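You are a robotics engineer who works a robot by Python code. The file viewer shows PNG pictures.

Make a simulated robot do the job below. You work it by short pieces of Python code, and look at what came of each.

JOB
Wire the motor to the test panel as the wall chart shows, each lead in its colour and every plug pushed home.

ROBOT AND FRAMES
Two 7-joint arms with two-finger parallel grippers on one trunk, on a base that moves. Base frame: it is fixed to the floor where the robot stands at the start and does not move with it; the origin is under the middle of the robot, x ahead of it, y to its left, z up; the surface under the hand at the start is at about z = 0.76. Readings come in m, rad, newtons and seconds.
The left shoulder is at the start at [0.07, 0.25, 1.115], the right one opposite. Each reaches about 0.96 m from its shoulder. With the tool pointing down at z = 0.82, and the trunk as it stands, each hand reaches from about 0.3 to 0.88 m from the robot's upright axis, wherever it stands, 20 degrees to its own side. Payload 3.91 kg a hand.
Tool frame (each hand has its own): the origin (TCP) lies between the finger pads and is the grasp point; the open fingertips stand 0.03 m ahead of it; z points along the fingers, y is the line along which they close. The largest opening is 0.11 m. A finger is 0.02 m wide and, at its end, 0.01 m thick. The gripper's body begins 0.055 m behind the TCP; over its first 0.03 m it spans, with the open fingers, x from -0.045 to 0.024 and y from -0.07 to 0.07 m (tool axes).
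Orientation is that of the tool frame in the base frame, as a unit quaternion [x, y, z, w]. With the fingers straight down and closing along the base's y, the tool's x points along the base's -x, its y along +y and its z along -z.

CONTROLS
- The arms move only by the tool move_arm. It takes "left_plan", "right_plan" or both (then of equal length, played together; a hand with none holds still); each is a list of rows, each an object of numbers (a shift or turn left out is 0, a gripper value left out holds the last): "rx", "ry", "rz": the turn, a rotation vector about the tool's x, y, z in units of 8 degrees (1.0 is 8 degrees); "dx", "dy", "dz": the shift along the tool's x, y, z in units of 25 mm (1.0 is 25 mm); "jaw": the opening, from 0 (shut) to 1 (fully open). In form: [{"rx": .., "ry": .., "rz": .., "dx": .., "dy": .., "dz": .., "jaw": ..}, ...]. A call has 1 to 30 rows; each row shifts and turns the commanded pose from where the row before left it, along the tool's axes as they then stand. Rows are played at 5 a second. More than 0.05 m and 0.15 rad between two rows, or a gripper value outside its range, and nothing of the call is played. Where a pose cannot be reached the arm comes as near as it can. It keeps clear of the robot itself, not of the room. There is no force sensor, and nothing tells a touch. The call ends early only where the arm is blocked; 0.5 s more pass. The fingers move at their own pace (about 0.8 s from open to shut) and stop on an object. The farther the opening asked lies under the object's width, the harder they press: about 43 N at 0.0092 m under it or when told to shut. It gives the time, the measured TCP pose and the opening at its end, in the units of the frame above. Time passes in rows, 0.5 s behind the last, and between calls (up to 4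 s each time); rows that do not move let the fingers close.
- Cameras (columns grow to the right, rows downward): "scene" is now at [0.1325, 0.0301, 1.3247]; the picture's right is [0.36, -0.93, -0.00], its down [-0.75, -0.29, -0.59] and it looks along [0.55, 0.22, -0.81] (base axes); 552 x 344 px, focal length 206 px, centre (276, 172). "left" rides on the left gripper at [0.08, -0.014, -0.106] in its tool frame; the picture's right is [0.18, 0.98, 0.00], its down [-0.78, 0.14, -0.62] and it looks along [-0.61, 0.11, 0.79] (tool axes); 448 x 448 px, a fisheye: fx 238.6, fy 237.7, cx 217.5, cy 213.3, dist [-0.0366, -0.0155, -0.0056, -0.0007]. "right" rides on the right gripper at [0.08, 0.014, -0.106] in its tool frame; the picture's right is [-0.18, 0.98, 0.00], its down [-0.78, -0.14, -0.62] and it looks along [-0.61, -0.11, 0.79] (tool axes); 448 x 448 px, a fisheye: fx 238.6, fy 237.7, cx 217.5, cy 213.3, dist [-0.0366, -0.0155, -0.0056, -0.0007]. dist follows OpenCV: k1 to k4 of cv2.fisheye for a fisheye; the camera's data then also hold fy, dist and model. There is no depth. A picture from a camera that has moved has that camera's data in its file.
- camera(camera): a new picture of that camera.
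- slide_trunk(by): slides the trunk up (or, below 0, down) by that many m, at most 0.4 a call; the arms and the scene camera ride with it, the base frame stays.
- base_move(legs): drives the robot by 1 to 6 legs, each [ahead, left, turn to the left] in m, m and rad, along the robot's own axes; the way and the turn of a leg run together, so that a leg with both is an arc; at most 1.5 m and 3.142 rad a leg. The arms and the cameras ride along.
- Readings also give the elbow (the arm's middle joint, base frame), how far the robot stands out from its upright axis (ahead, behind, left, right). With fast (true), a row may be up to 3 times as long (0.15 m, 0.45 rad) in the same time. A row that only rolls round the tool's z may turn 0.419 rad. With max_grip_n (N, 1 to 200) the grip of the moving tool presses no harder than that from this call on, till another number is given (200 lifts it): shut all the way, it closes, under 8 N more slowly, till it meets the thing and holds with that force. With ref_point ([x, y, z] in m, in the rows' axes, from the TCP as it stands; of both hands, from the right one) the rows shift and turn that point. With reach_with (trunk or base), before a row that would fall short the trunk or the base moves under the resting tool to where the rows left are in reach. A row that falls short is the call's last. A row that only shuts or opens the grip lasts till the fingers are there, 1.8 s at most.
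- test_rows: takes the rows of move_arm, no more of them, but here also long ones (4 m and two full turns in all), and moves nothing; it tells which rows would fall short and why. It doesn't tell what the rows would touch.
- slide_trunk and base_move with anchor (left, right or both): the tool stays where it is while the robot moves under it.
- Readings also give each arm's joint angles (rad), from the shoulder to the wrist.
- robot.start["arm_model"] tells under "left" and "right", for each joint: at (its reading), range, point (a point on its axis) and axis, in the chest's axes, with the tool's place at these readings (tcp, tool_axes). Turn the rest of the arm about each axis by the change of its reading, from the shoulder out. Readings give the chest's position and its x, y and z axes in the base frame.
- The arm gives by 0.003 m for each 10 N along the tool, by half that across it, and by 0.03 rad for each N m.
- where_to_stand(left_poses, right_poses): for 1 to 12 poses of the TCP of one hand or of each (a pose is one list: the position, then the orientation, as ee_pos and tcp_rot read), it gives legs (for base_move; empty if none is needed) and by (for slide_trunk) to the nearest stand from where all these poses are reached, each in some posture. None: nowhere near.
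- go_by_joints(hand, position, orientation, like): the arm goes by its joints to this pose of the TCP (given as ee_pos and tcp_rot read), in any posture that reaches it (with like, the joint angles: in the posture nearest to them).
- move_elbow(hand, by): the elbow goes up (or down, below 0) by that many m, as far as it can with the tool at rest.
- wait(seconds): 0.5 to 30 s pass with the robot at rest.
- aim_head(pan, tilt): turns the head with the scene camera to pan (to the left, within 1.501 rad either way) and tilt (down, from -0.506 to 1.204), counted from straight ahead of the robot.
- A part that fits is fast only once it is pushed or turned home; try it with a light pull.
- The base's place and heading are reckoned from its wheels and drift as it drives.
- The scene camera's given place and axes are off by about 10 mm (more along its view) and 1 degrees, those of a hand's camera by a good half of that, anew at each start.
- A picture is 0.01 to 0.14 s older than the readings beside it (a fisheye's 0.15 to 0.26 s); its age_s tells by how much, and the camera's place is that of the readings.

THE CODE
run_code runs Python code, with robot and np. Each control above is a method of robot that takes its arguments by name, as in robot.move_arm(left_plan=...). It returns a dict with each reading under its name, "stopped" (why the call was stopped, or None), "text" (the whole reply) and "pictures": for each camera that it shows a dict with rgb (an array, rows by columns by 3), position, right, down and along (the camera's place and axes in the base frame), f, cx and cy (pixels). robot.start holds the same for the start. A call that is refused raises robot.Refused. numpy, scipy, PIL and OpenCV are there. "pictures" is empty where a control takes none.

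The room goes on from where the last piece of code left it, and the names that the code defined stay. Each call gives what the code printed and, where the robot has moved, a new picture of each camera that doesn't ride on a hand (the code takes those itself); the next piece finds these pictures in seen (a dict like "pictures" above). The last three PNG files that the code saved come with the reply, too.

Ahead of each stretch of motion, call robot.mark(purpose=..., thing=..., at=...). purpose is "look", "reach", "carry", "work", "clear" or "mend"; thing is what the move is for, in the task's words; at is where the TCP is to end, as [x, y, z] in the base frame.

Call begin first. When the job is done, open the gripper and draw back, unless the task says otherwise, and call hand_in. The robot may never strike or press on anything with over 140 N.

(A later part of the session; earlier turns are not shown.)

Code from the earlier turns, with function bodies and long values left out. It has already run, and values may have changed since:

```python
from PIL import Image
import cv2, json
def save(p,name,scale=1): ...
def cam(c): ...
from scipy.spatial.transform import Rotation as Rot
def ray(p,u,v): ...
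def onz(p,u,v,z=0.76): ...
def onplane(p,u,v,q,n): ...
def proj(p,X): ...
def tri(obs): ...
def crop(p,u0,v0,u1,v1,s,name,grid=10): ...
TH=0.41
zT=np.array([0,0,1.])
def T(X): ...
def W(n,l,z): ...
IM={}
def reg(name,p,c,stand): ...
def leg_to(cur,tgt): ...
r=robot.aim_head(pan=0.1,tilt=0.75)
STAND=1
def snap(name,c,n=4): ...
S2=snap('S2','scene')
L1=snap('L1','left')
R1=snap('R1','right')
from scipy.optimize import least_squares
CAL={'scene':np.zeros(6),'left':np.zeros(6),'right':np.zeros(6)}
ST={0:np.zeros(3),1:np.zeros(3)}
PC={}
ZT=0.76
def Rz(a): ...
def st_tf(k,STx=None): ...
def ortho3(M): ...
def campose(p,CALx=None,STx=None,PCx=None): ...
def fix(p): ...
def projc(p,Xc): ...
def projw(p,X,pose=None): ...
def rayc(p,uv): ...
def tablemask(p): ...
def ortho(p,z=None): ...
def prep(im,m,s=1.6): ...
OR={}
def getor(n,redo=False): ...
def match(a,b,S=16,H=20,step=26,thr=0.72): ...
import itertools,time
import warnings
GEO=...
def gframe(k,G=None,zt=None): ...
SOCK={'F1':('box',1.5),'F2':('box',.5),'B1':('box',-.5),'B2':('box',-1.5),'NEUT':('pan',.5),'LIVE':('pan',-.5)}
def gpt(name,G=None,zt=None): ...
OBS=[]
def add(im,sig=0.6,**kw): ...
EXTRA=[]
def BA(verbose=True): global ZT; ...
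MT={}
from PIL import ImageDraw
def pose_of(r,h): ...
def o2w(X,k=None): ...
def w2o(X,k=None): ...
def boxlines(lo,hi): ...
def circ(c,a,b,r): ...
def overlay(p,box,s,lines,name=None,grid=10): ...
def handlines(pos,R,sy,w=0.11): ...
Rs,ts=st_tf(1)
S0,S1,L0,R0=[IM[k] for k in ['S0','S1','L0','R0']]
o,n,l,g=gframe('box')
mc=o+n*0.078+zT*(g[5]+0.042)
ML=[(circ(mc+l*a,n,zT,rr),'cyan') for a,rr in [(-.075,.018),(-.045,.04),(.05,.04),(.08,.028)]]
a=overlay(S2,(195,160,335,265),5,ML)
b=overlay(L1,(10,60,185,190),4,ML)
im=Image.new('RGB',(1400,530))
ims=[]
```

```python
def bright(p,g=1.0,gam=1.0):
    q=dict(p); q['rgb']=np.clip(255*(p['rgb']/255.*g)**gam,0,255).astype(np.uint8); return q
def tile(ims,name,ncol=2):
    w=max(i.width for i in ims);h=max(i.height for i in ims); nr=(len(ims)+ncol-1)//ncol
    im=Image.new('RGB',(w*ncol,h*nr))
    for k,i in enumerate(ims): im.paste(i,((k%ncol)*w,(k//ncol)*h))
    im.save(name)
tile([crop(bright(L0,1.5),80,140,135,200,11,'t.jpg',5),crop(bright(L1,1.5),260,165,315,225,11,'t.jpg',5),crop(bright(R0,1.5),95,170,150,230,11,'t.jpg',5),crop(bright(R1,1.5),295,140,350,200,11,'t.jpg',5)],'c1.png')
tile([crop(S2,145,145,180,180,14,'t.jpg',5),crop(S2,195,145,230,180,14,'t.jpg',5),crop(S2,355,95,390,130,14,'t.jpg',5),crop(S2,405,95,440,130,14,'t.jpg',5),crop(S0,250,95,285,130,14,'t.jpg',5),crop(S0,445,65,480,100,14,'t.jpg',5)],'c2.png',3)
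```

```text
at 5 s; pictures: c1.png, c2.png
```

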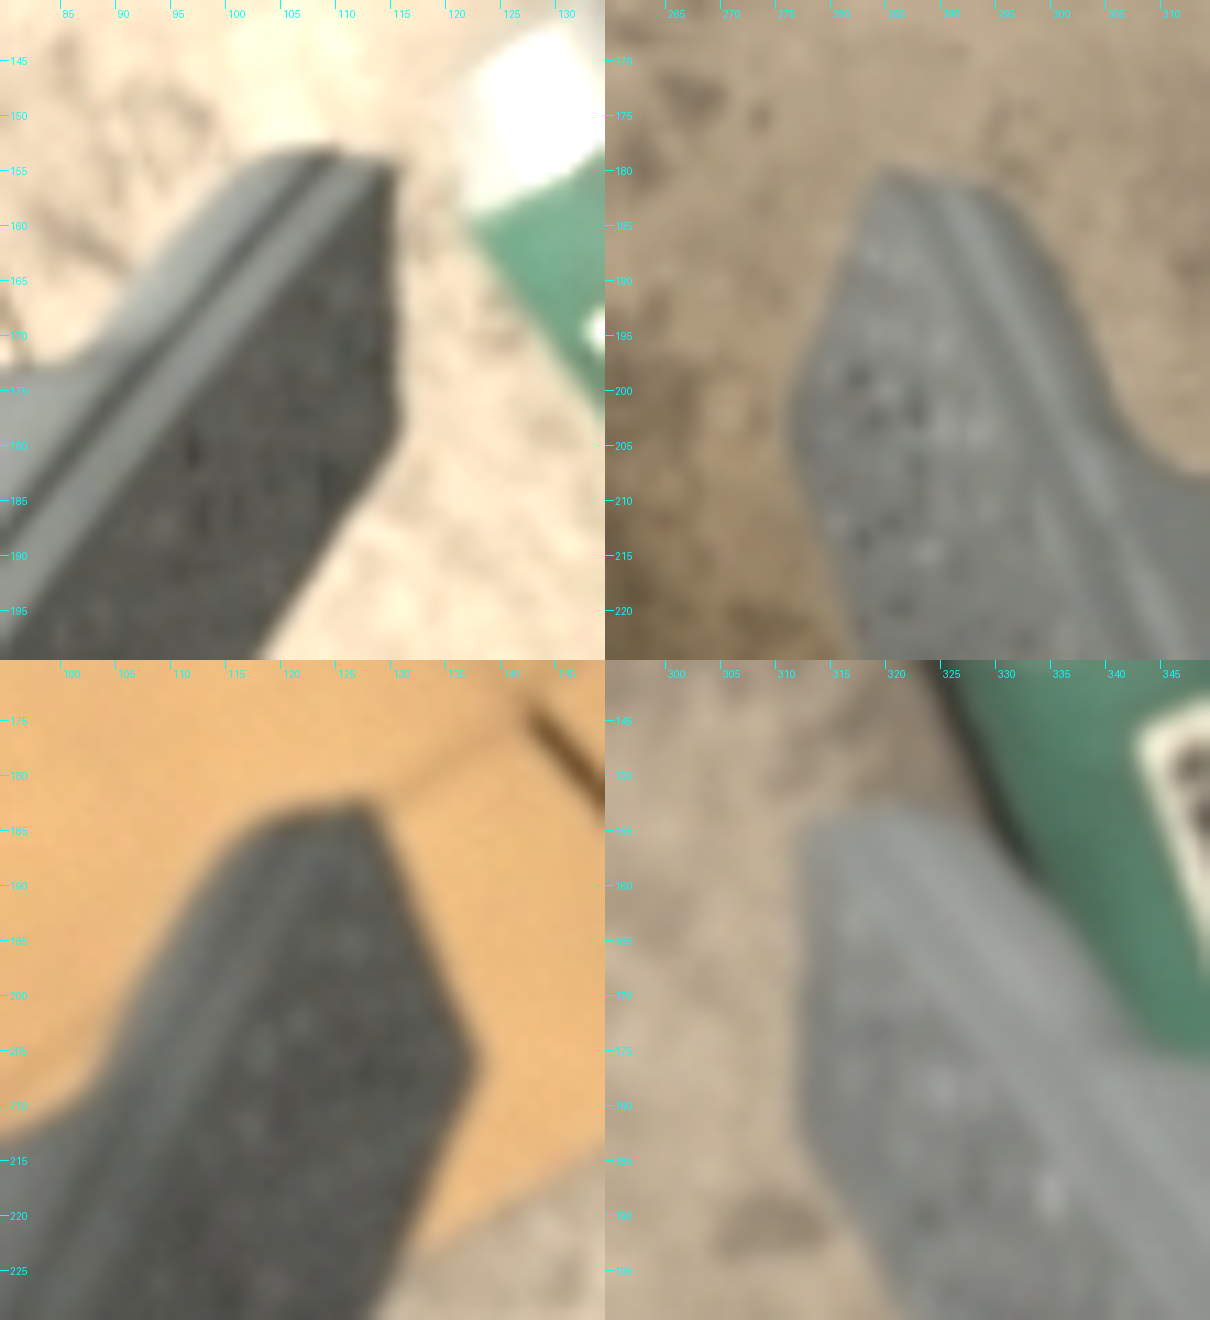

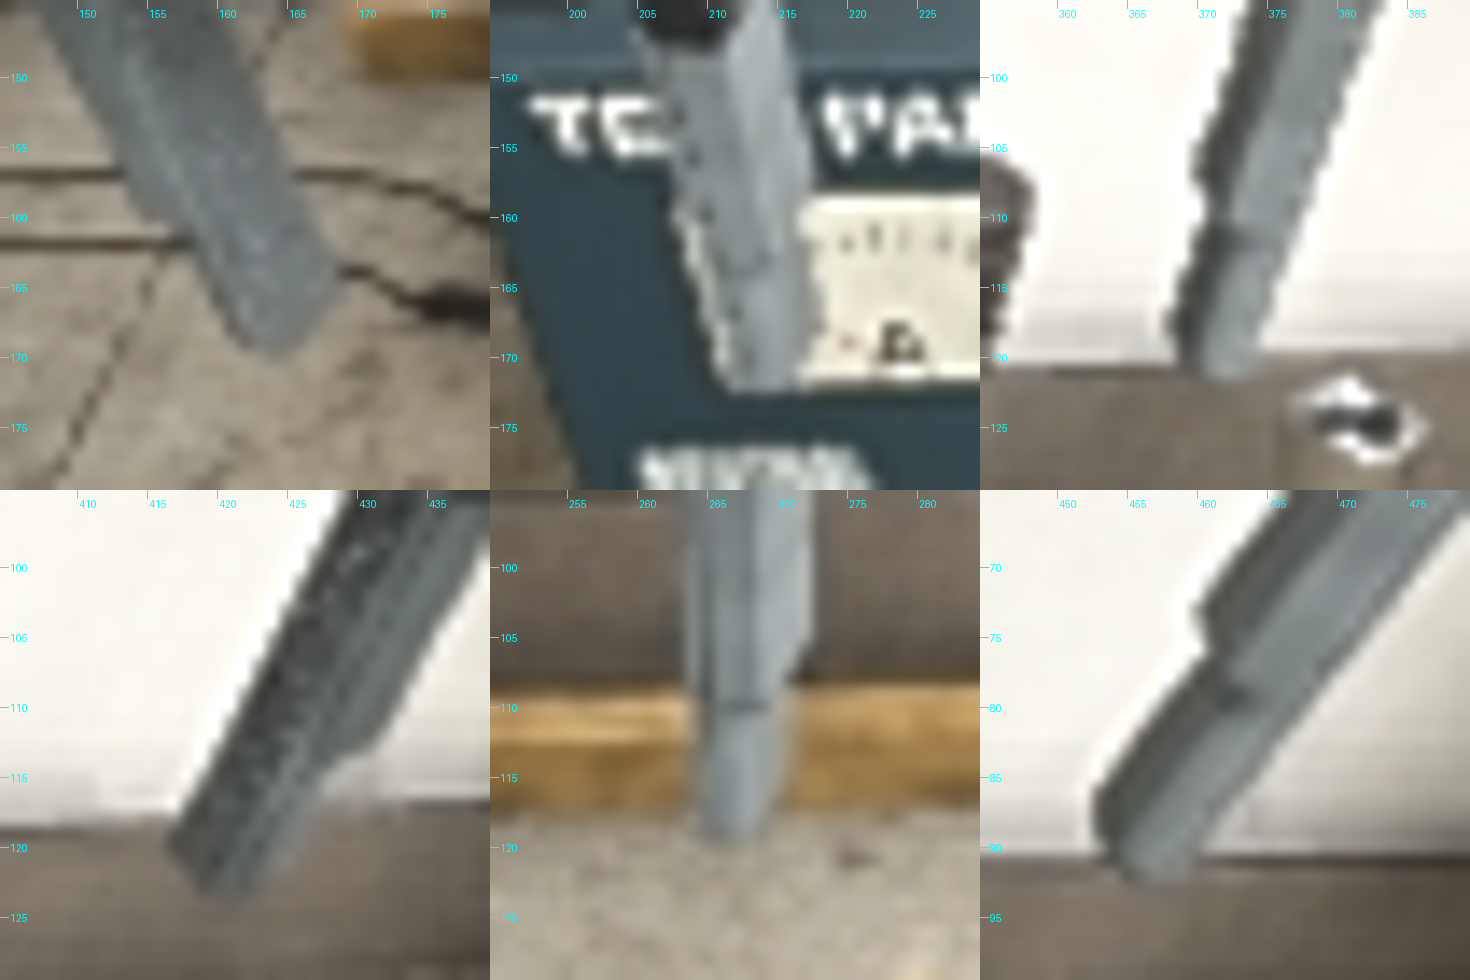

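```python
CT={}
for h,p,rr in [('left',L0,robot.start),('right',R0,robot.start)]:
    pos,R=pose_of(rr,h); print(h,(p['position']-pos)@R,(R.T@p['R0']).round(4).tolist())
for h,p in [('left',L1),('right',R1)]:
    pos,R=pose_of(r,h); print(h,(p['position']-pos)@R,(R.T@p['R0']).round(4).tolist())
```

```text
left [ 0.0808 -0.0145 -0.1056] [[0.1772, -0.7769, -0.6041], [0.9842, 0.1391, 0.1098], [-0.0013, -0.614, 0.7893]]
right [ 0.0795  0.0154 -0.1066] [[-0.1776, -0.7752, -0.6062], [0.9841, -0.1397, -0.1097], [0.0004, -0.6161, 0.7877]]
left [ 0.0798 -0.0159 -0.1068] [[0.1793, -0.7756, -0.6053], [0.9838, 0.1415, 0.1101], [0.0002, -0.6152, 0.7884]]
right [ 0.0807  0.0125 -0.1084] [[-0.1766, -0.7765, -0.6049], [0.9843, -0.1405, -0.107], [-0.0019, -0.6143, 0.7891]]
at 5 s; pictures: none, as the robot has not moved
```

```python
rr=robot.camera(camera='right'); print(rr.keys()); print(rr['text'])
def nominal(sy):
    al=np.array([-0.605,-sy*0.109,0.789]); al/=np.linalg.norm(al)
    rt=np.array([-sy*0.1773,0.9842,0]); rt-=al*(rt@al); rt/=np.linalg.norm(rt)
    return np.array([0.08,sy*0.0144,-0.1063]),np.array([rt,np.cross(al,rt),al]).T
CT={'left':nominal(-1),'right':nominal(1)}
def camtool(h,C=None):
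    c=(C or CAL)[h]; o,R=CT[h]; return o+R@c[:3],R@cv2.Rodrigues(np.array(c[3:],float))[0]
TIPS={'left':(0.1101,[((1,-1),(115.4,154.2)),((-1,-1),(115.9,180.2)),((1,1),(284.6,179.4)),((-1,1),(275.3,203.3))]),
      'right':(0.1103,[((1,-1),(128.3,181.8)),((-1,-1),(138.6,206.3)),((1,1),(311.7,154.2)),((-1,1),(311.6,182.2))])}
LP,RP=pose_of(r,'left'),pose_of(r,'right'); LP0,RP0=pose_of(robot.start,'left'),pose_of(robot.start,'right')
SC=[('S2',LP,(0.01,0.06,0.03),(163,170)),('S2',LP,(0.01,-0.06,0.03),(213.6,172.4)),('S2',RP,(0.01,0.06,0.03),(371.5,121.7)),('S2',RP,(0.01,-0.06,0.03),(421,123.6)),
    ('S0',LP0,(0.01,-0.06,0.03),(266.7,119.9)),('S0',RP0,(0.01,0.06,0.03),(457,92.6))]
def fing(C,S,G,zt,Q):
    out=[]
    for h,(w,L) in TIPS.items():
        po=camtool(h,C)
        for (a,b),uv in L: out.append((projw(IM['L0'],[a*0.01,b*w/2,0.03],po)-uv)/0.6)
    for nme,(pos,R),X,uv in SC:
        Rs,ts=st_tf(IM[nme]['stand'],S)
        out.append((projw(IM[nme],Rs@(pos+R@X)+ts,campose(IM[nme],C,S,Q))-uv)/0.8)
    return np.concatenate(out)
EXTRA=[fing]
BA(); print(fing(CAL,ST,GEO,ZT,PC).round(1)); print(camtool('left'),camtool('right'))
```

```text
dict_keys(['stopped', 'text', 'taken', 'pictures'])
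taken
scene [-0.0081 -0.001  -0.01   -0.0011  0.0232  0.0135] sd [0.0007 0.0006 0.0006 0.001  0.0012 0.0009]
left [ 0.0117  0.004   0.0079  0.0087  0.0059 -0.0048] sd [0.0003 0.0003 0.0005 0.0012 0.0011 0.0011]
right [-0.0009 -0.0004  0.0205 -0.0002 -0.0019 -0.0096] sd [0.0003 0.0003 0.0004 0.0014 0.0013 0.0011]
ST {0: array([0., 0., 0.]), 1: array([-0.0012,  0.0025, -0.0018])} ZT 0.7581644695135142 0.0006427511304767501
box [0.3229 0.0416 0.0165 0.3163 0.1557 0.0883 0.0807 0.0461 0.0003] sd [0.0007 0.0006 0.0023 0.0009 0.0008 0.0009 0.0004 0.0013 0.0005]
pan [ 0.5664  0.1638 -0.0774  0.1759  0.1562  0.1995  0.0861  0.0485  0.0007] sd [0.0007 0.0006 0.004  0.0009 0.0016 0.001  0.0006 0.0008 0.0005]
obs rms 0.6967656660363839 match med 0.11573510138513253
[]
[ 0.4 -1.2  0.9 -0.1 -0.9  0.1 -0.8  1.  -0.4 -1.3  0.5  0.9  0.6 -0.9
 -0.8  1.4 -0.4 -0.3 -0.8  0.3 -0.5 -0.5 -0.5 -0.3 -1.6 -1.4 -0.4 -1. ]
(array([ 0.0742, -0.0014, -0.1025]), array([[ 0.1845, -0.7807, -0.597 ],
       [ 0.9828,  0.1455,  0.1135],
       [-0.0018, -0.6077,  0.7942]])) (array([ 0.0681,  0.0113, -0.0899]), array([[-0.171 , -0.7779, -0.6047],
       [ 0.9852, -0.1304, -0.1109],
       [ 0.0074, -0.6147,  0.7887]]))
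at 5 s; pictures: none, as the robot has not moved
```

```python
def surf(lo,hi,d=0.006):
    ax=[np.linspace(lo[i],hi[i],max(2,int((hi[i]-lo[i])/d)+1)) for i in range(3)]
    G=np.stack(np.meshgrid(*ax,indexing='ij'),-1).reshape(-1,3)
    return G[(np.isclose(G,lo)|np.isclose(G,hi)).any(1)]
def handpts(sy,w=0.012,xb=-0.045,yb=0.062):
    P_={}
    P_['fing']=np.vstack([surf([-.0105,-w/2-.01,0.01],[.0105,w/2+.01,.03]),surf([-.012,-w/2-.018,-.055],[.012,w/2+.018,.01])])
    P_['body']=np.vstack([surf([xb,-yb,-.085],[.024,yb,-.055]),surf([-.026,-.06,-.105],[.026,.06,-.085])])
    P_['fl']=np.vstack([circ([0,0,z],[1,0,0],[0,1,0],.038) for z in np.arange(-.15,-.1,.01)])
    u=np.random.RandomState(0).randn(200,3); u/=np.linalg.norm(u,axis=1)[:,None]
    P_['wr']=u*0.052+[0,0,-.19]
    P_['cam']=np.vstack([surf([.062,sy*.014-.016,-.133],[.105,sy*.014+.016,-.094]),surf([.03,-.016,-.125],[.07,.016,-.1])])
    return P_
def sd_box(X,k):
    o,n,l,g=gframe(k); q=np.abs(np.stack([(X-o)@n-g[4]/2,(X-o)@l,(X-o)[...,2]-g[5]/2],-1))-np.array([g[4],g[3],g[5]])/2
    return np.linalg.norm(np.maximum(q,0),axis=-1)+np.minimum(q.max(-1),0)
def sd_motor(X):
    o,n,l,g=gframe('box'); c=o+n*0.082+zT*(g[5]+0.045)
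    a=(X-c)@l; rad=np.hypot((X-c)@n,(X-c)[...,2])
    rr=np.interp(a,[-.125,-.09,-.089,-.054,.058,.095],[.006,.006,.02,.044,.044,.031])
    q=np.stack([rad-rr,np.maximum(a-.095,-.125-a)],-1)
    return np.linalg.norm(np.maximum(q,0),axis=-1)+np.minimum(q.max(-1),0)
def sd_caps(X,a,b,r_):
    a=np.array(a);b=np.array(b);t=np.clip((X-a)@(b-a)/((b-a)@(b-a)),0,1); return np.linalg.norm(X-a-t[...,None]*(b-a),axis=-1)-r_
OBST={'box':lambda X:sd_box(X,'box'),'pan':lambda X:sd_box(X,'pan'),'motor':sd_motor,'table':lambda X:X[...,2]-ZT,
      'bulb':lambda X:sd_caps(X,W(.648,.16,.96),W(.648,.16,1.025),.033),
      'small':lambda X:sd_caps(X,W(.60,-.085,.79),W(.71,-.06,.79),.032)}
def clearance(pos,R,HP,skip=()):
    best=(9,None,None)
    for k,Pp in HP.items():
        X=Pp@R.T+pos
        for o,f in OBST.items():
            if (k,o) in skip: continue
            d=f(X).min()
            if d<best[0]: best=(float(d),k,o)
    return best
def toolR(a,theta,rho,side):
    # a: plug axis (toward the pin); theta: hand leans back; rho: hand leans to the left; side +1: camera over the cable
    a=np.array(a,float); lf=np.cross(zT,a); lf/=np.linalg.norm(lf); up=np.cross(a,lf)*np.cos(rho)+lf*np.sin(rho)
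    z=-up*np.cos(theta)+a*np.sin(theta); x=side*(-a*np.cos(theta)-up*np.sin(theta))
    return np.array([x,np.cross(z,x),z]).T
_,nP,lP,_=gframe('pan')
for sock in ['LIVE','NEUT']:
  for sy in [1,-1]:
    HP=handpts(sy); out=[]
    for side in [1,-1]:
        for th in range(-30,61,5):
            for rho in range(-80,81,10):
                R=toolR(nP,np.radians(th),np.radians(rho),side)
                c=min(clearance(gpt(sock)-nP*(0.022+t)-R@[0,0,0.023],R,HP,skip=[('fing','pan')]) for t in (0,0.02))
                out.append((round(c[0],4),side,th,rho,c[1],c[2]))
    out.sort(reverse=True)
    print(sock,'right' if sy==1 else 'left')
    for s in (1,-1): print('  ',[o for o in out if o[1]==s][:7])
```

```text
LIVE right
   [(0.0031, 1, 20, 20, 'body', 'box'), (-0.0002, 1, 25, 20, 'body', 'box'), (-0.0002, 1, 20, 30, 'body', 'box'), (-0.001, 1, 20, 40, 'body', 'box'), (-0.0013, 1, 15, 80, 'body', 'pan'), (-0.0013, 1, 15, 70, 'body', 'pan'), (-0.0013, 1, 15, 60, 'body', 'pan')]
   [(0.0014, -1, -10, -70, 'body', 'pan'), (-0.0019, -1, -15, -70, 'body', 'pan'), (-0.003, -1, -5, -70, 'body', 'box'), (-0.004, -1, 0, -30, 'body', 'pan'), (-0.0057, -1, -20, -70, 'body', 'pan'), (-0.0069, -1, 5, -30, 'body', 'box'), (-0.007, -1, -5, -80, 'wr', 'box')]
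LIVE left
   [(-0.0002, 1, 20, 30, 'body', 'box'), (-0.001, 1, 20, 40, 'body', 'box'), (-0.0013, 1, 15, 80, 'body', 'pan'), (-0.0013, 1, 15, 70, 'body', 'pan'), (-0.0013, 1, 15, 60, 'body', 'pan'), (-0.0013, 1, 15, 50, 'body', 'pan'), (-0.0013, 1, 15, 40, 'body', 'pan')]
   [(0.0014, -1, -10, -70, 'body', 'pan'), (-0.0019, -1, -15, -70, 'body', 'pan'), (-0.003, -1, -5, -70, 'body', 'box'), (-0.0057, -1, -20, -70, 'body', 'pan'), (-0.007, -1, -5, -80, 'wr', 'box'), (-0.0075, -1, 10, 80, 'body', 'box'), (-0.0087, -1, -5, -60, 'body', 'pan')]
NEUT right
   [(0.0249, 1, 35, 50, 'fing', 'box'), (0.0222, 1, 30, 60, 'body', 'pan'), (0.022, 1, 30, 50, 'body', 'pan'), (0.022, 1, 30, 40, 'body', 'pan'), (0.0218, 1, 40, 50, 'fing', 'box'), (0.0204, 1, 35, 40, 'fing', 'box'), (0.0198, 1, 35, 60, 'body', 'table')]
   [(0.0293, -1, 25, 50, 'fing', 'table'), (0.028, -1, 30, 50, 'fing', 'box'), (0.0261, -1, 20, 50, 'body', 'pan'), (0.0237, -1, 20, 60, 'body', 'table'), (0.023, -1, 30, 40, 'body', 'box'), (0.0227, -1, 35, 50, 'body', 'box'), (0.0216, -1, 25, 40, 'cam', 'pan')]
NEUT left
   [(0.0249, 1, 35, 50, 'fing', 'box'), (0.0222, 1, 30, 60, 'body', 'pan'), (0.022, 1, 30, 50, 'body', 'pan'), (0.022, 1, 30, 40, 'body', 'pan'), (0.0204, 1, 35, 40, 'fing', 'box'), (0.0198, 1, 35, 60, 'body', 'table'), (0.0194, 1, 30, 30, 'fing', 'box')]
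   [(0.0293, -1, 25, 50, 'fing', 'table'), (0.028, -1, 30, 50, 'fing', 'box'), (0.0273, -1, 25, 40, 'fing', 'box'), (0.0261, -1, 20, 50, 'body', 'pan'), (0.0261, -1, 20, 40, 'body', 'pan'), (0.0237, -1, 20, 60, 'body', 'table'), (0.023, -1, 30, 40, 'body', 'box')]
at 5 s; pictures: none, as the robot has not moved
```

```python
from scipy.spatial.transform import Slerp
from scipy.interpolate import PchipInterpolator, CubicSpline
LAST=r
CMD={h:pose_of(r,h) for h in ['left','right']}
JAW={'left':1.0,'right':1.0}
def rows_from(start,poses,jaws=None):
    p,R=start; rows=[]
    for i,(q,S) in enumerate(poses):
        d=R.T@(q-p)/0.025; w=Rot.from_matrix(R.T@S).as_rotvec()/np.radians(8)
        row=dict(dx=float(d[0]),dy=float(d[1]),dz=float(d[2]),rx=float(w[0]),ry=float(w[1]),rz=float(w[2]))
        if jaws is not None and jaws[i] is not None: row['jaw']=float(np.clip(jaws[i],0,1))
        rows.append(row); p,R=q,S
    return rows
def path(start,wps,v=0.04,w=0.13,n=None,ease=True):
    # smooth path through waypoints (pos,R); returns poses for rows
    K=[start]+list(wps); ps=np.array([k[0] for k in K]); Rk=Rot.from_matrix([k[1] for k in K])
    seg=[max(np.linalg.norm(ps[i+1]-ps[i])/v,(Rk[i].inv()*Rk[i+1]).magnitude()/w,1e-3) for i in range(len(K)-1)]
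    t=np.r_[0,np.cumsum(seg)]; f=PchipInterpolator(t,ps,axis=0); sl=Slerp(t,Rk)
    N=n or int(np.ceil(t[-1]))+(2 if ease and t[-1]>1.5 else 0); N=max(N,1)
    while True:
        sp=np.ones(N)
        if ease and N>=4: sp[0]=sp[-1]=0.35; sp[1]=sp[-2]=0.75
        tt=np.minimum(np.cumsum(sp)/sp.sum()*t[-1],t[-1])
        out=[(f(x),sl(x).as_matrix()) for x in tt]
        rw=rows_from(start,out)
        if all(np.linalg.norm([q['dx'],q['dy'],q['dz']])<1.97 and np.linalg.norm([q['rx'],q['ry'],q['rz']])<1.065 for q in rw): return out
        N+=1
def Wo(pose):  # world pose -> odometry pose
    Rs,ts=st_tf(STAND); return Rs.T@(pose[0]-ts),Rs.T@pose[1]
def Ow(pose):
    Rs,ts=st_tf(STAND); return Rs@pose[0]+ts,Rs@pose[1]
def meas(h): return Ow(pose_of(LAST,h))
def show(rr,hs=('left','right')):
    print('t',rr['time_s'],'stopped',rr['stopped'])
    for h in hs:
        p,R=pose_of(rr,h); cp,cR=CMD[h]
        print(' ',h,'T',T(o2w(p)),'err mm',((p-cp)*1000).round(1),'rot err',Rot.from_matrix(R@cR.T).as_rotvec().round(4),'w',rr[h+'_grip_width'],'q',rr[h+'_joint angles'],'elb',T(rr[h+'_elbow']).round(3))
def go(h,wps,jaw=None,test=False,v=0.04,w=0.13,n=None,ease=True,jaw_by=0.7,**kw):
    global LAST
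    poses=path(CMD[h],[Wo(x) for x in wps],v,w,n,ease); N=len(poses)
    jaws=None if jaw is None else [JAW[h]+(jaw-JAW[h])*min(1,(i+1)/max(1,jaw_by*N)) for i in range(N)]
    rows=rows_from(CMD[h],poses,jaws)
    if test:
        print(N,'rows')
        if N>30:
            idx=np.unique(np.linspace(0,N-1,30).round().astype(int)); rows=rows_from(CMD[h],[poses[i] for i in idx])
        print(robot.test_rows(**{h+'_plan':rows})['text']); return poses
    for i in range(0,N,30):
        rr=robot.move_arm(**{h+'_plan':rows[i:i+30]},**kw); LAST=rr
        if rr['stopped']:
            print(rr['text']); CMD[h]=pose_of(rr,h); return rr
    CMD[h]=poses[-1]
    if jaw is not None: JAW[h]=jaw
    show(rr,[h]); return rr
tile([crop(R1,120,55,165,95,14,'t.jpg',5),crop(S2,385,203,430,243,14,'t.jpg',5)],'c1.png')
for k,v in {'y1 front':[('S0',413.3,217.4),('R0',197.5,32.8)],'y2 front':[('S0',406.8,226),('R0',204.3,15.3)],'y1 back':[('S0',404,211.6),('R0',213.5,36)],'y2 back':[('S0',397.7,219.7),('R0',220.3,18.8)]}.items():
    X,e=tri([(fix(IM[a]),u,v_) for a,u,v_ in v]); print(k,T(X),np.round(e,4))
def dirT(deg): return W(np.cos(np.radians(deg)),np.sin(np.radians(deg)),0)
def grasp_pose(C,a,theta,side=1,gap=0.0007,xo=None):
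    # C: point on the plug's axis to be at the middle of the contact line; lowest finger corner 'gap' over the bench
    R=toolR(a,theta,0,side); h=C[2]-ZT-gap
    low=R@np.array([0.01*side*np.sign(theta+1e-9),0,0.03]); th=abs(theta)
    fr=min(h/max(np.tan(th),1e-6),0.02/np.cos(th)-h*np.tan(th)); mid=(fr-h*np.tan(th))/2*np.sign(theta+1e-9)
    return C-a*mid-zT*h-low,R
aY=dirT(-139.5); CY=W(0.339,-0.403,ZT+0.0066)
gp=grasp_pose(CY,aY,np.radians(15)); print(T(gp[0]),gp[1].T@(CY-gp[0]))
hov=(gp[0]+zT*0.075,gp[1])
go('right',[hov],jaw=0.3,test=True);
```

```text
y1 front [ 0.3549 -0.4438  0.7662] [0.0002 0.0002]
y2 front [ 0.33   -0.4129  0.7663] [0.0004 0.0004]
y1 back [ 0.376  -0.425   0.7646] [0.0005 0.0005]
y2 back [ 0.3515 -0.3947  0.7654] [0.0004 0.0004]
[ 0.3442 -0.3985  0.7904] [0.     0.     0.0266]
20 rows
every row is in reach
at 5 s; pictures: scene, c1.png
```

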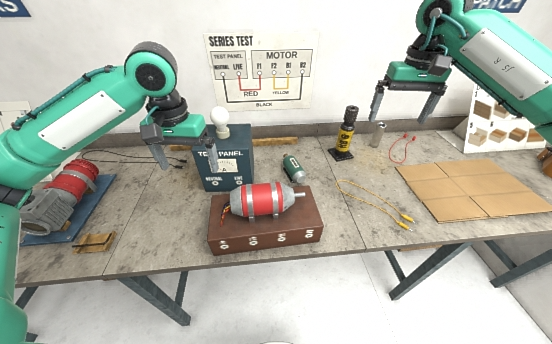

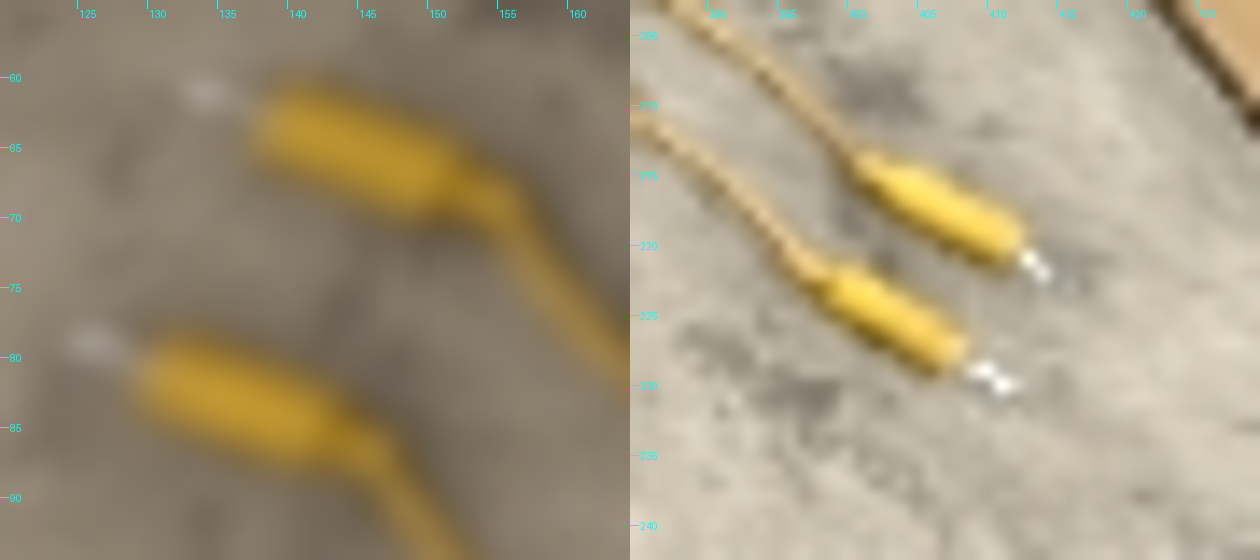

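```python
CY=W(0.3425,-0.4023,ZT+0.0066); gp=grasp_pose(CY,aY,np.radians(15)); hov=(gp[0]+zT*0.06,gp[1])
robot.mark(purpose="reach",thing="yellow lead's first plug",at=[float(x) for x in w2o(gp[0])])
go('right',[hov],jaw=0.3)
def snap(name,c,n=4):
    ps=[cam(c) for _ in range(n)]
    p=dict(ps[-1]); p['rgb']=np.round(np.mean([q['rgb'].astype(float) for q in ps[1:] or ps],0)).astype(np.uint8)
    p['hands']={h:pose_of(LAST,h) for h in ['left','right']}; p['cmd']=dict(CMD); p['w']={h:LAST[h+'_grip_width'] for h in ['left','right']}
    return reg(name,p,c,STAND)
R2=snap('R2','right'); S3=snap('S3','scene')
pos,R=R2['hands']['right']; print((R2['position']-pos)@R)
save(R2,'right.png',2.5); crop(S3,350,90,500,250,7,'c1.png')
```

```text
t 9.5 stopped None
  right T [ 0.3458 -0.399   0.8509] err mm [-1.3 -1.8  0.5] rot err [-0.0025  0.0017  0.0019] w 0.0333 q [1.508, 0.997, -1.686, 1.789, -1.67, 1.676, -0.108] elb [ 0.069 -0.557  1.098]
[ 0.0795  0.0147 -0.1063]
at 10 s; pictures: scene, right.png, c1.png
```

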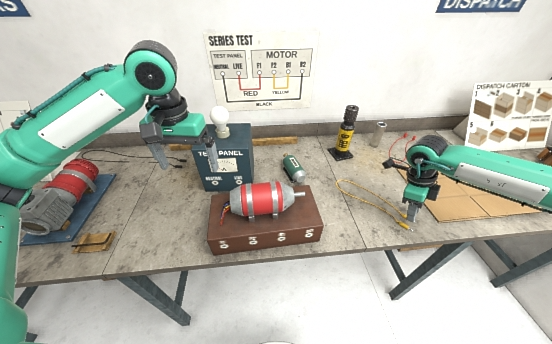

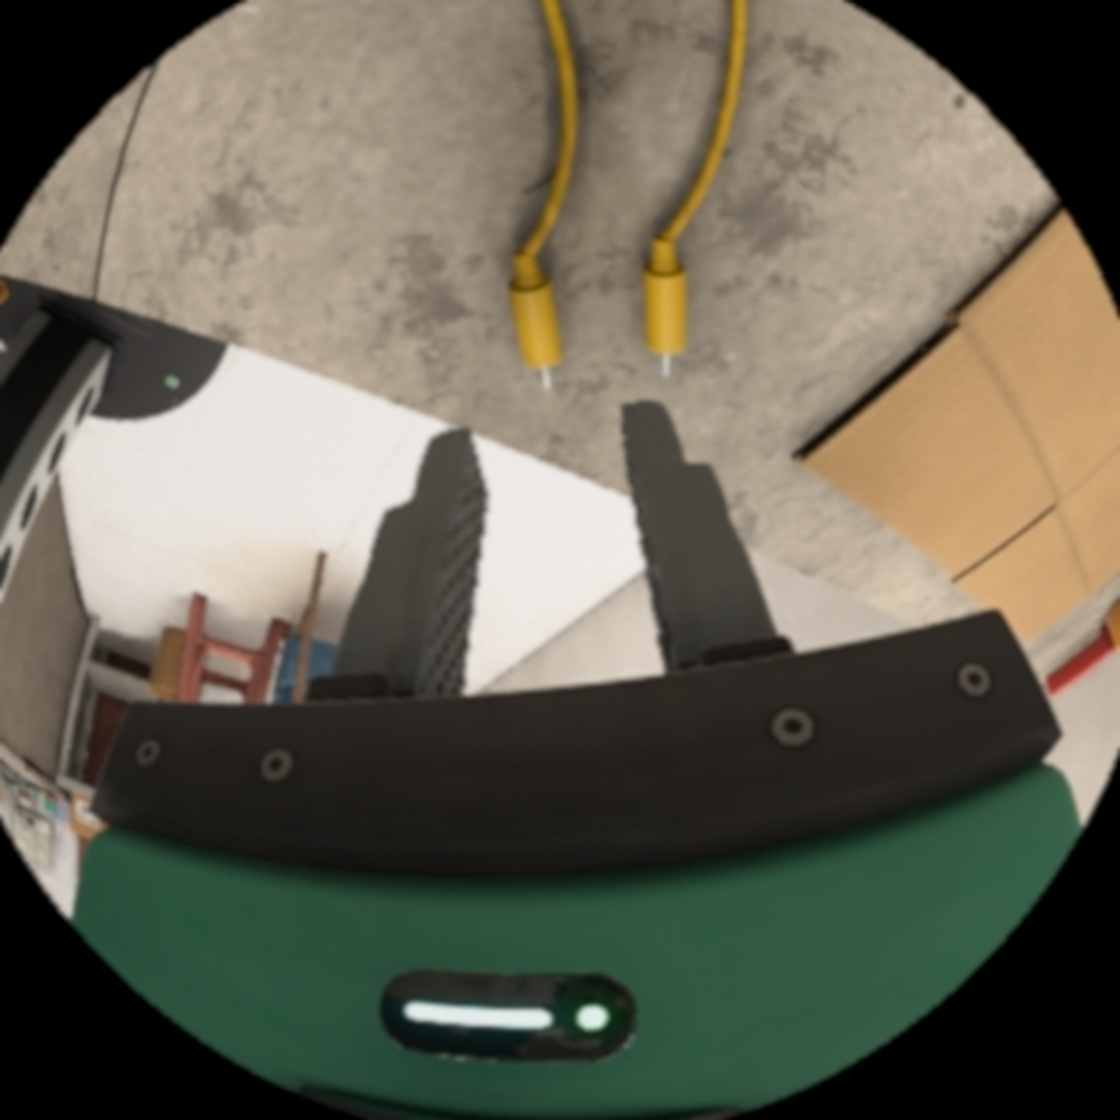

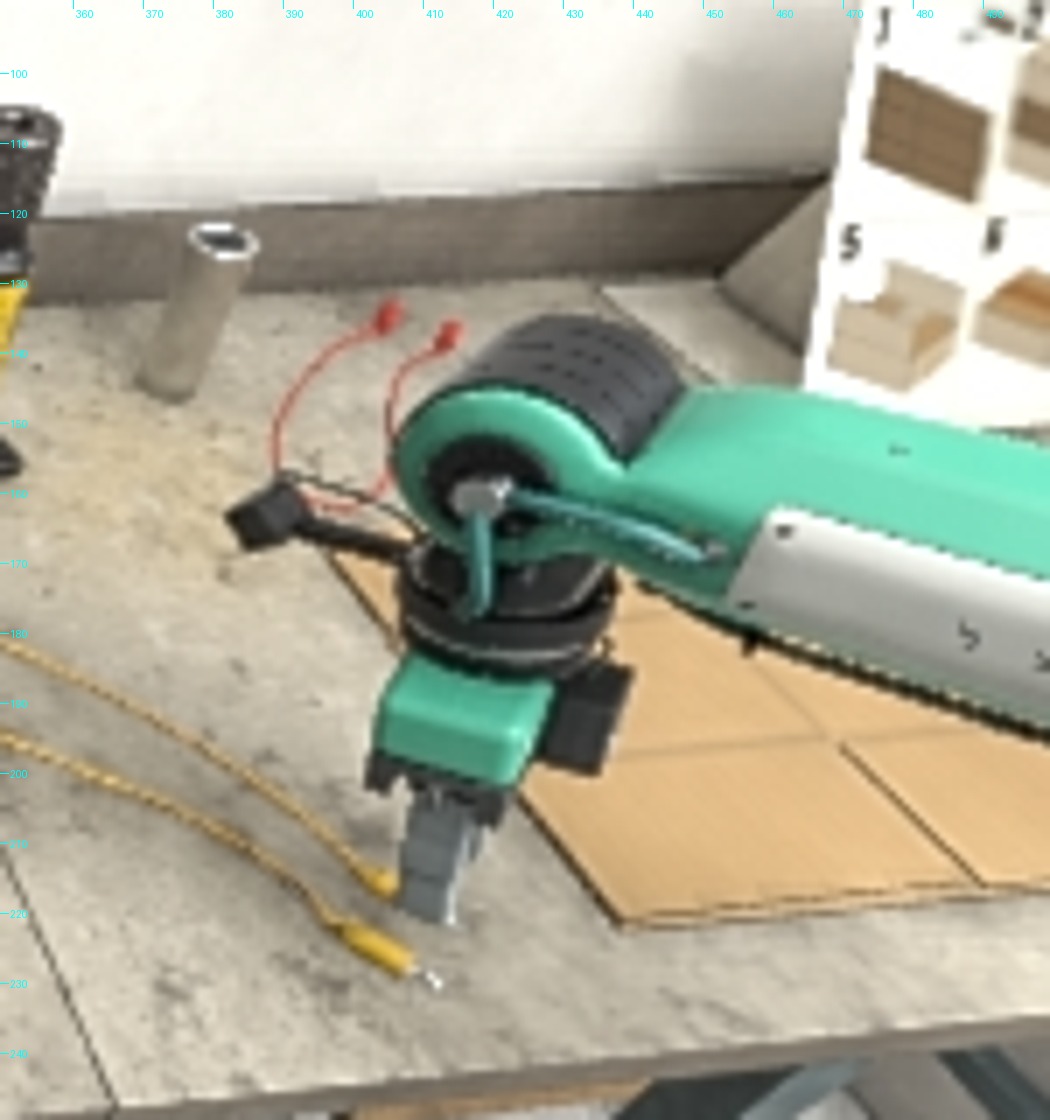

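```python
def addmatches(n,others=None,S=6,**kw):
    getor(n,True)
    for b in others or [k for k in IM if k!=n]:
        getor(b,True); m=match(n,b,S=S,**kw)
        if len(m)>=3: MT[(n,b)]=m
        print(b,len(m),end='; ')
    print()
addmatches('R2',['S0','S2','R0','R1'],H=16,step=14)
BA()
crop(R2,190,85,290,175,12,'c1.png',5)
pos,R=meas('right')
Ls=[(l,'red') for l in boxlines([-.024,-.058,-.1],[.024,.058,-.055])]+[(l,'cyan') for l in boxlines([-.045,-.02,-.1],[-.024,.02,-.065])]+[(l,'magenta') for l in boxlines([.075,.002,-.13],[.105,.026,-.1])]+[(l,'yellow') for l in boxlines([-.01,.0166,-.055],[.01,.0266,.03])+boxlines([-.01,-.0266,-.055],[.01,-.0166,.03])]
overlay(S3,(370,145,460,230),12,[(l@R.T+pos,c) for l,c in Ls],'c2.png')
```

```text
S0 24; S2 23; R0 18; R1 25; 
scene [-0.0085 -0.0013 -0.0098 -0.0012  0.024   0.0142] sd [0.0007 0.0005 0.0006 0.0009 0.0011 0.0009]
left [ 0.0118  0.0041  0.0076  0.0089  0.0052 -0.004 ] sd [0.0003 0.0003 0.0004 0.0012 0.001  0.001 ]
right [-0.0007 -0.0005  0.0199  0.0003 -0.0028 -0.0087] sd [0.0003 0.0003 0.0004 0.0012 0.0012 0.001 ]
ST {0: array([0., 0., 0.]), 1: array([-0.0006,  0.0025, -0.0018])} ZT 0.7595401834525102 0.0004789814572969684
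box [0.3229 0.0416 0.0154 0.3156 0.1554 0.088  0.0805 0.046  0.0003] sd [0.0007 0.0006 0.0022 0.0008 0.0008 0.0009 0.0004 0.0013 0.0005]
pan [ 0.5661  0.1633 -0.0784  0.1755  0.156   0.1991  0.0859  0.0483  0.0007] sd [0.0007 0.0006 0.004  0.0009 0.0016 0.001  0.0006 0.0007 0.0005]
obs rms 0.696011387570944 match med 0.11935382700370378
[]
at 10 s; pictures: c1.png, c2.png
```

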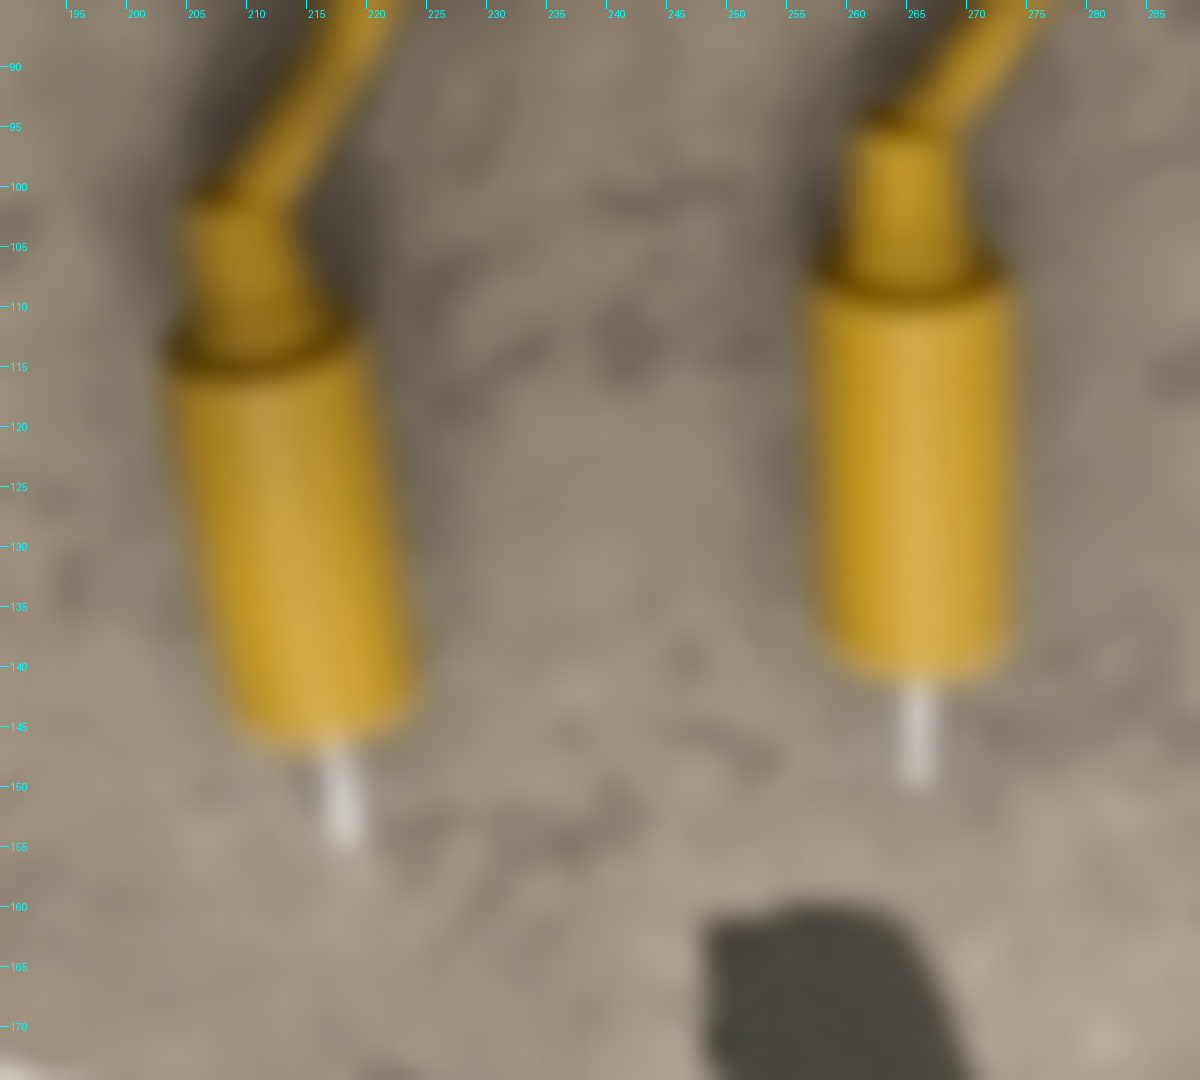

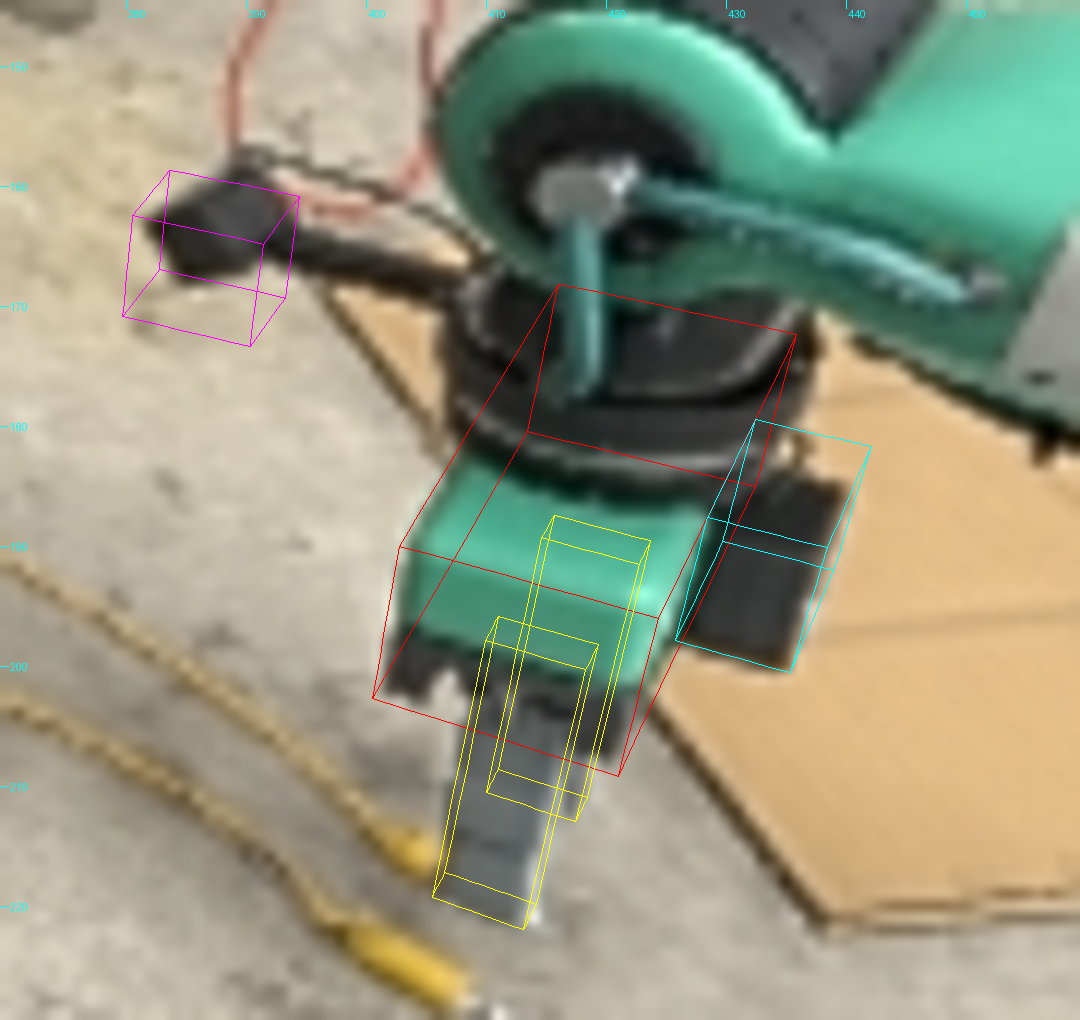

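```python
q=fix(R2)
for k,uv in dict(b2=(211.2,112.7),f2=(216.3,143.5),p2=(218.5,155),b1=(265.5,107),f1=(266,138),p1=(266,149.8),e1=(257.2,122),e2=(274.3,122),boot=(265,94.5)).items(): print(k,T(onz(q,*uv,ZT+0.006)))
PL=dict(r=0.0062,L=0.028,pin=0.012,pr=0.002,boot=0.01)
def pluglines(F,a,view=None,col='red'):
    # F: centre of the body's front face
    a=np.array(a)/np.linalg.norm(a); u=np.cross(a,zT if view is None else F-view); u/=np.linalg.norm(u); v=np.cross(a,u)
    Ls=[circ(F,u,v,PL['r']),circ(F-a*PL['L'],u,v,PL['r']),circ(F+a*PL['pin'],u,v,PL['pr']),circ(F-a*(PL['L']+PL['boot']),u,v,0.0035)]
    for s in (1,-1): Ls+=[np.array([F+s*u*PL['r'],F+s*u*PL['r']-a*PL['L']]),np.array([F+s*u*PL['pr'],F+s*u*PL['pr']+a*PL['pin']])]
    return [(l,col) for l in Ls]
Ls=[]
for b,f in [((211.2,112.7),(216.3,143.5)),((265.5,107),(266,138))]:
    B,F=onz(q,*b,ZT+0.0062),onz(q,*f,ZT+0.0062); a=(F-B)/np.linalg.norm(F-B); print(np.linalg.norm(F-B),np.degrees(np.arctan2(*T(a)[1::-1])))
    Ls+=pluglines(F,a,q['position'])
overlay(R2,(190,85,290,175),12,Ls,'c1.png',5)
tile([overlay(S3,(388,213,420,237),20,Ls),overlay(S0,(388,203,422,235),20,Ls)],'c2.png')
```

```text
b2 [ 0.351  -0.3943  0.7655]
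f2 [ 0.3283 -0.412   0.7655]
p2 [ 0.3189 -0.4197  0.7655]
b1 [ 0.3758 -0.4252  0.7655]
f1 [ 0.3533 -0.4431  0.7655]
p1 [ 0.3437 -0.4507  0.7655]
e1 [ 0.3617 -0.4279  0.7655]
e2 [ 0.369  -0.439   0.7655]
boot [ 0.384  -0.4185  0.7655]
0.028820543856828324 -142.07234807875932
0.02872057777606546 -141.54263782118284
at 10 s; pictures: c1.png, c2.png
```

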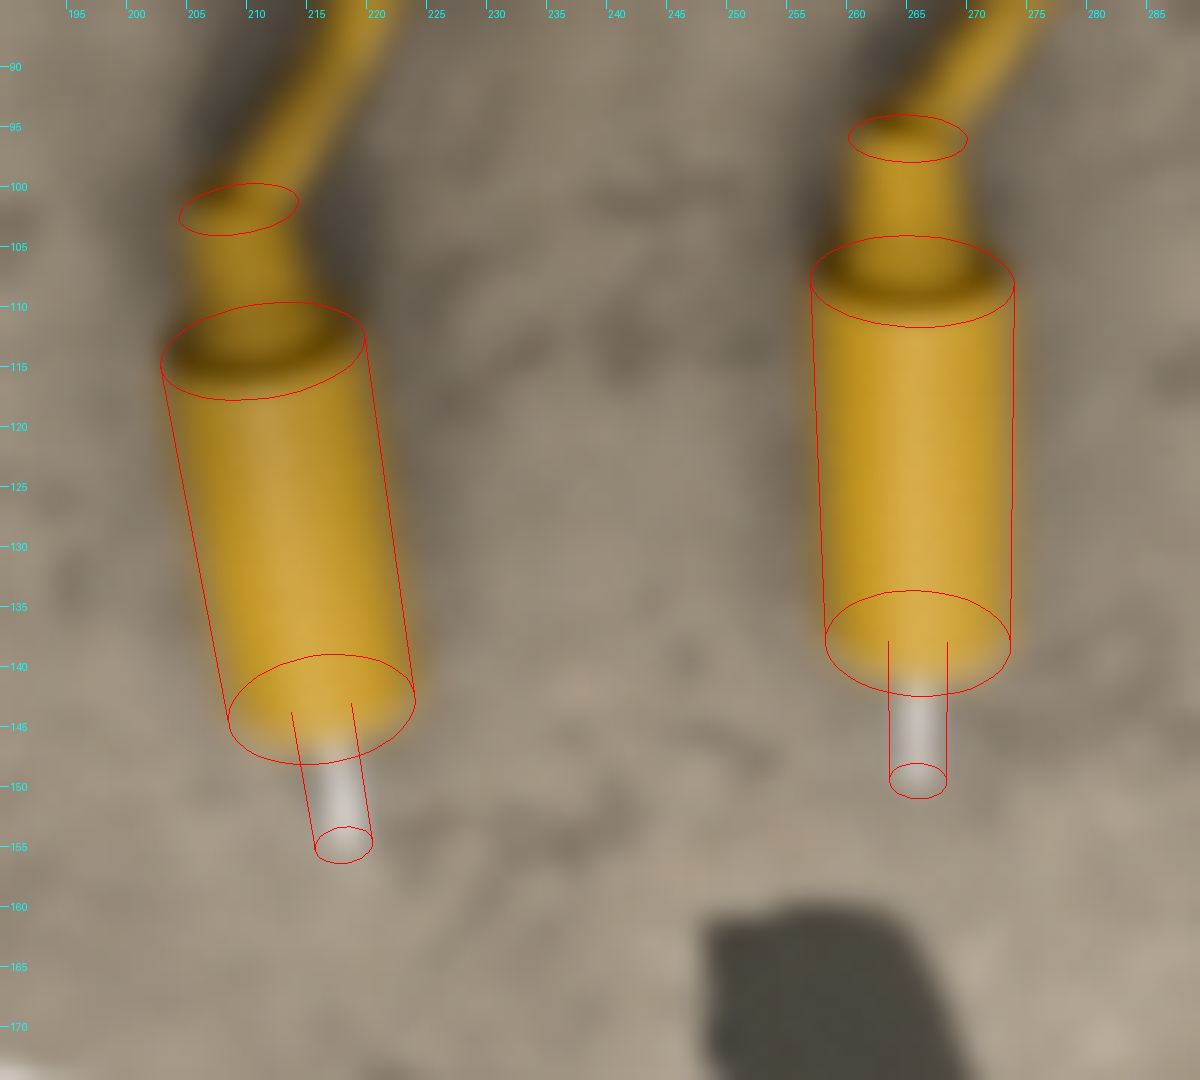

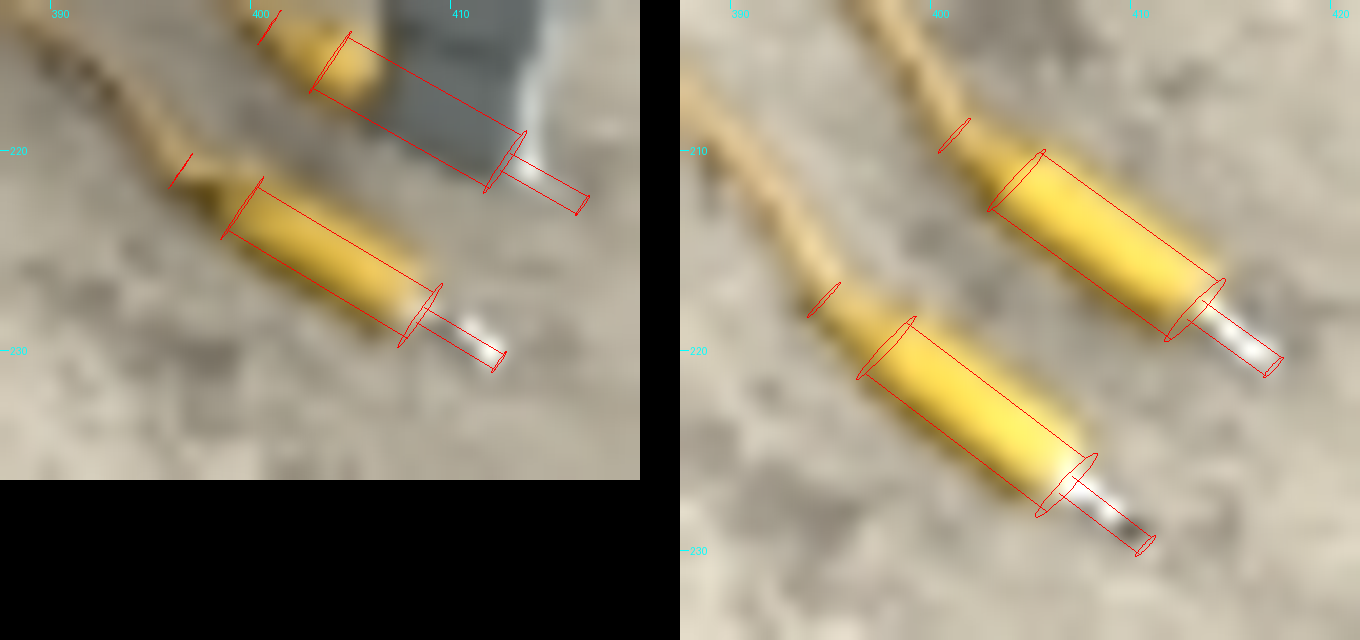

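```python
PL.update(r=0.0064,L=0.028,pin=0.0125)
def sync(h): CMD[h]=pose_of(LAST,h)
aY=dirT(-142); FY=W(0.3289,-0.4115,ZT+PL['r'])
gp=grasp_pose(FY-aY*0.016,aY,np.radians(15),gap=0.0008)
sync('right')
go('right',[gp],v=0.02)
R3=snap('R3','right')
overlay(R3,(160,110,310,260),8,pluglines(FY,aY,fix(R3)['position']),'c1.png',10)
```

```text
t 10.8 stopped None
  right T [ 0.3466 -0.3967  0.7928] err mm [-0.7  0.5  0.9] rot err [ 0.0011 -0.0067 -0.0007] w 0.0333 q [1.412, 0.972, -1.71, 1.749, -1.731, 1.578, -0.061] elb [ 0.074 -0.55   1.07 ]
at 11 s; pictures: scene, c1.png
```

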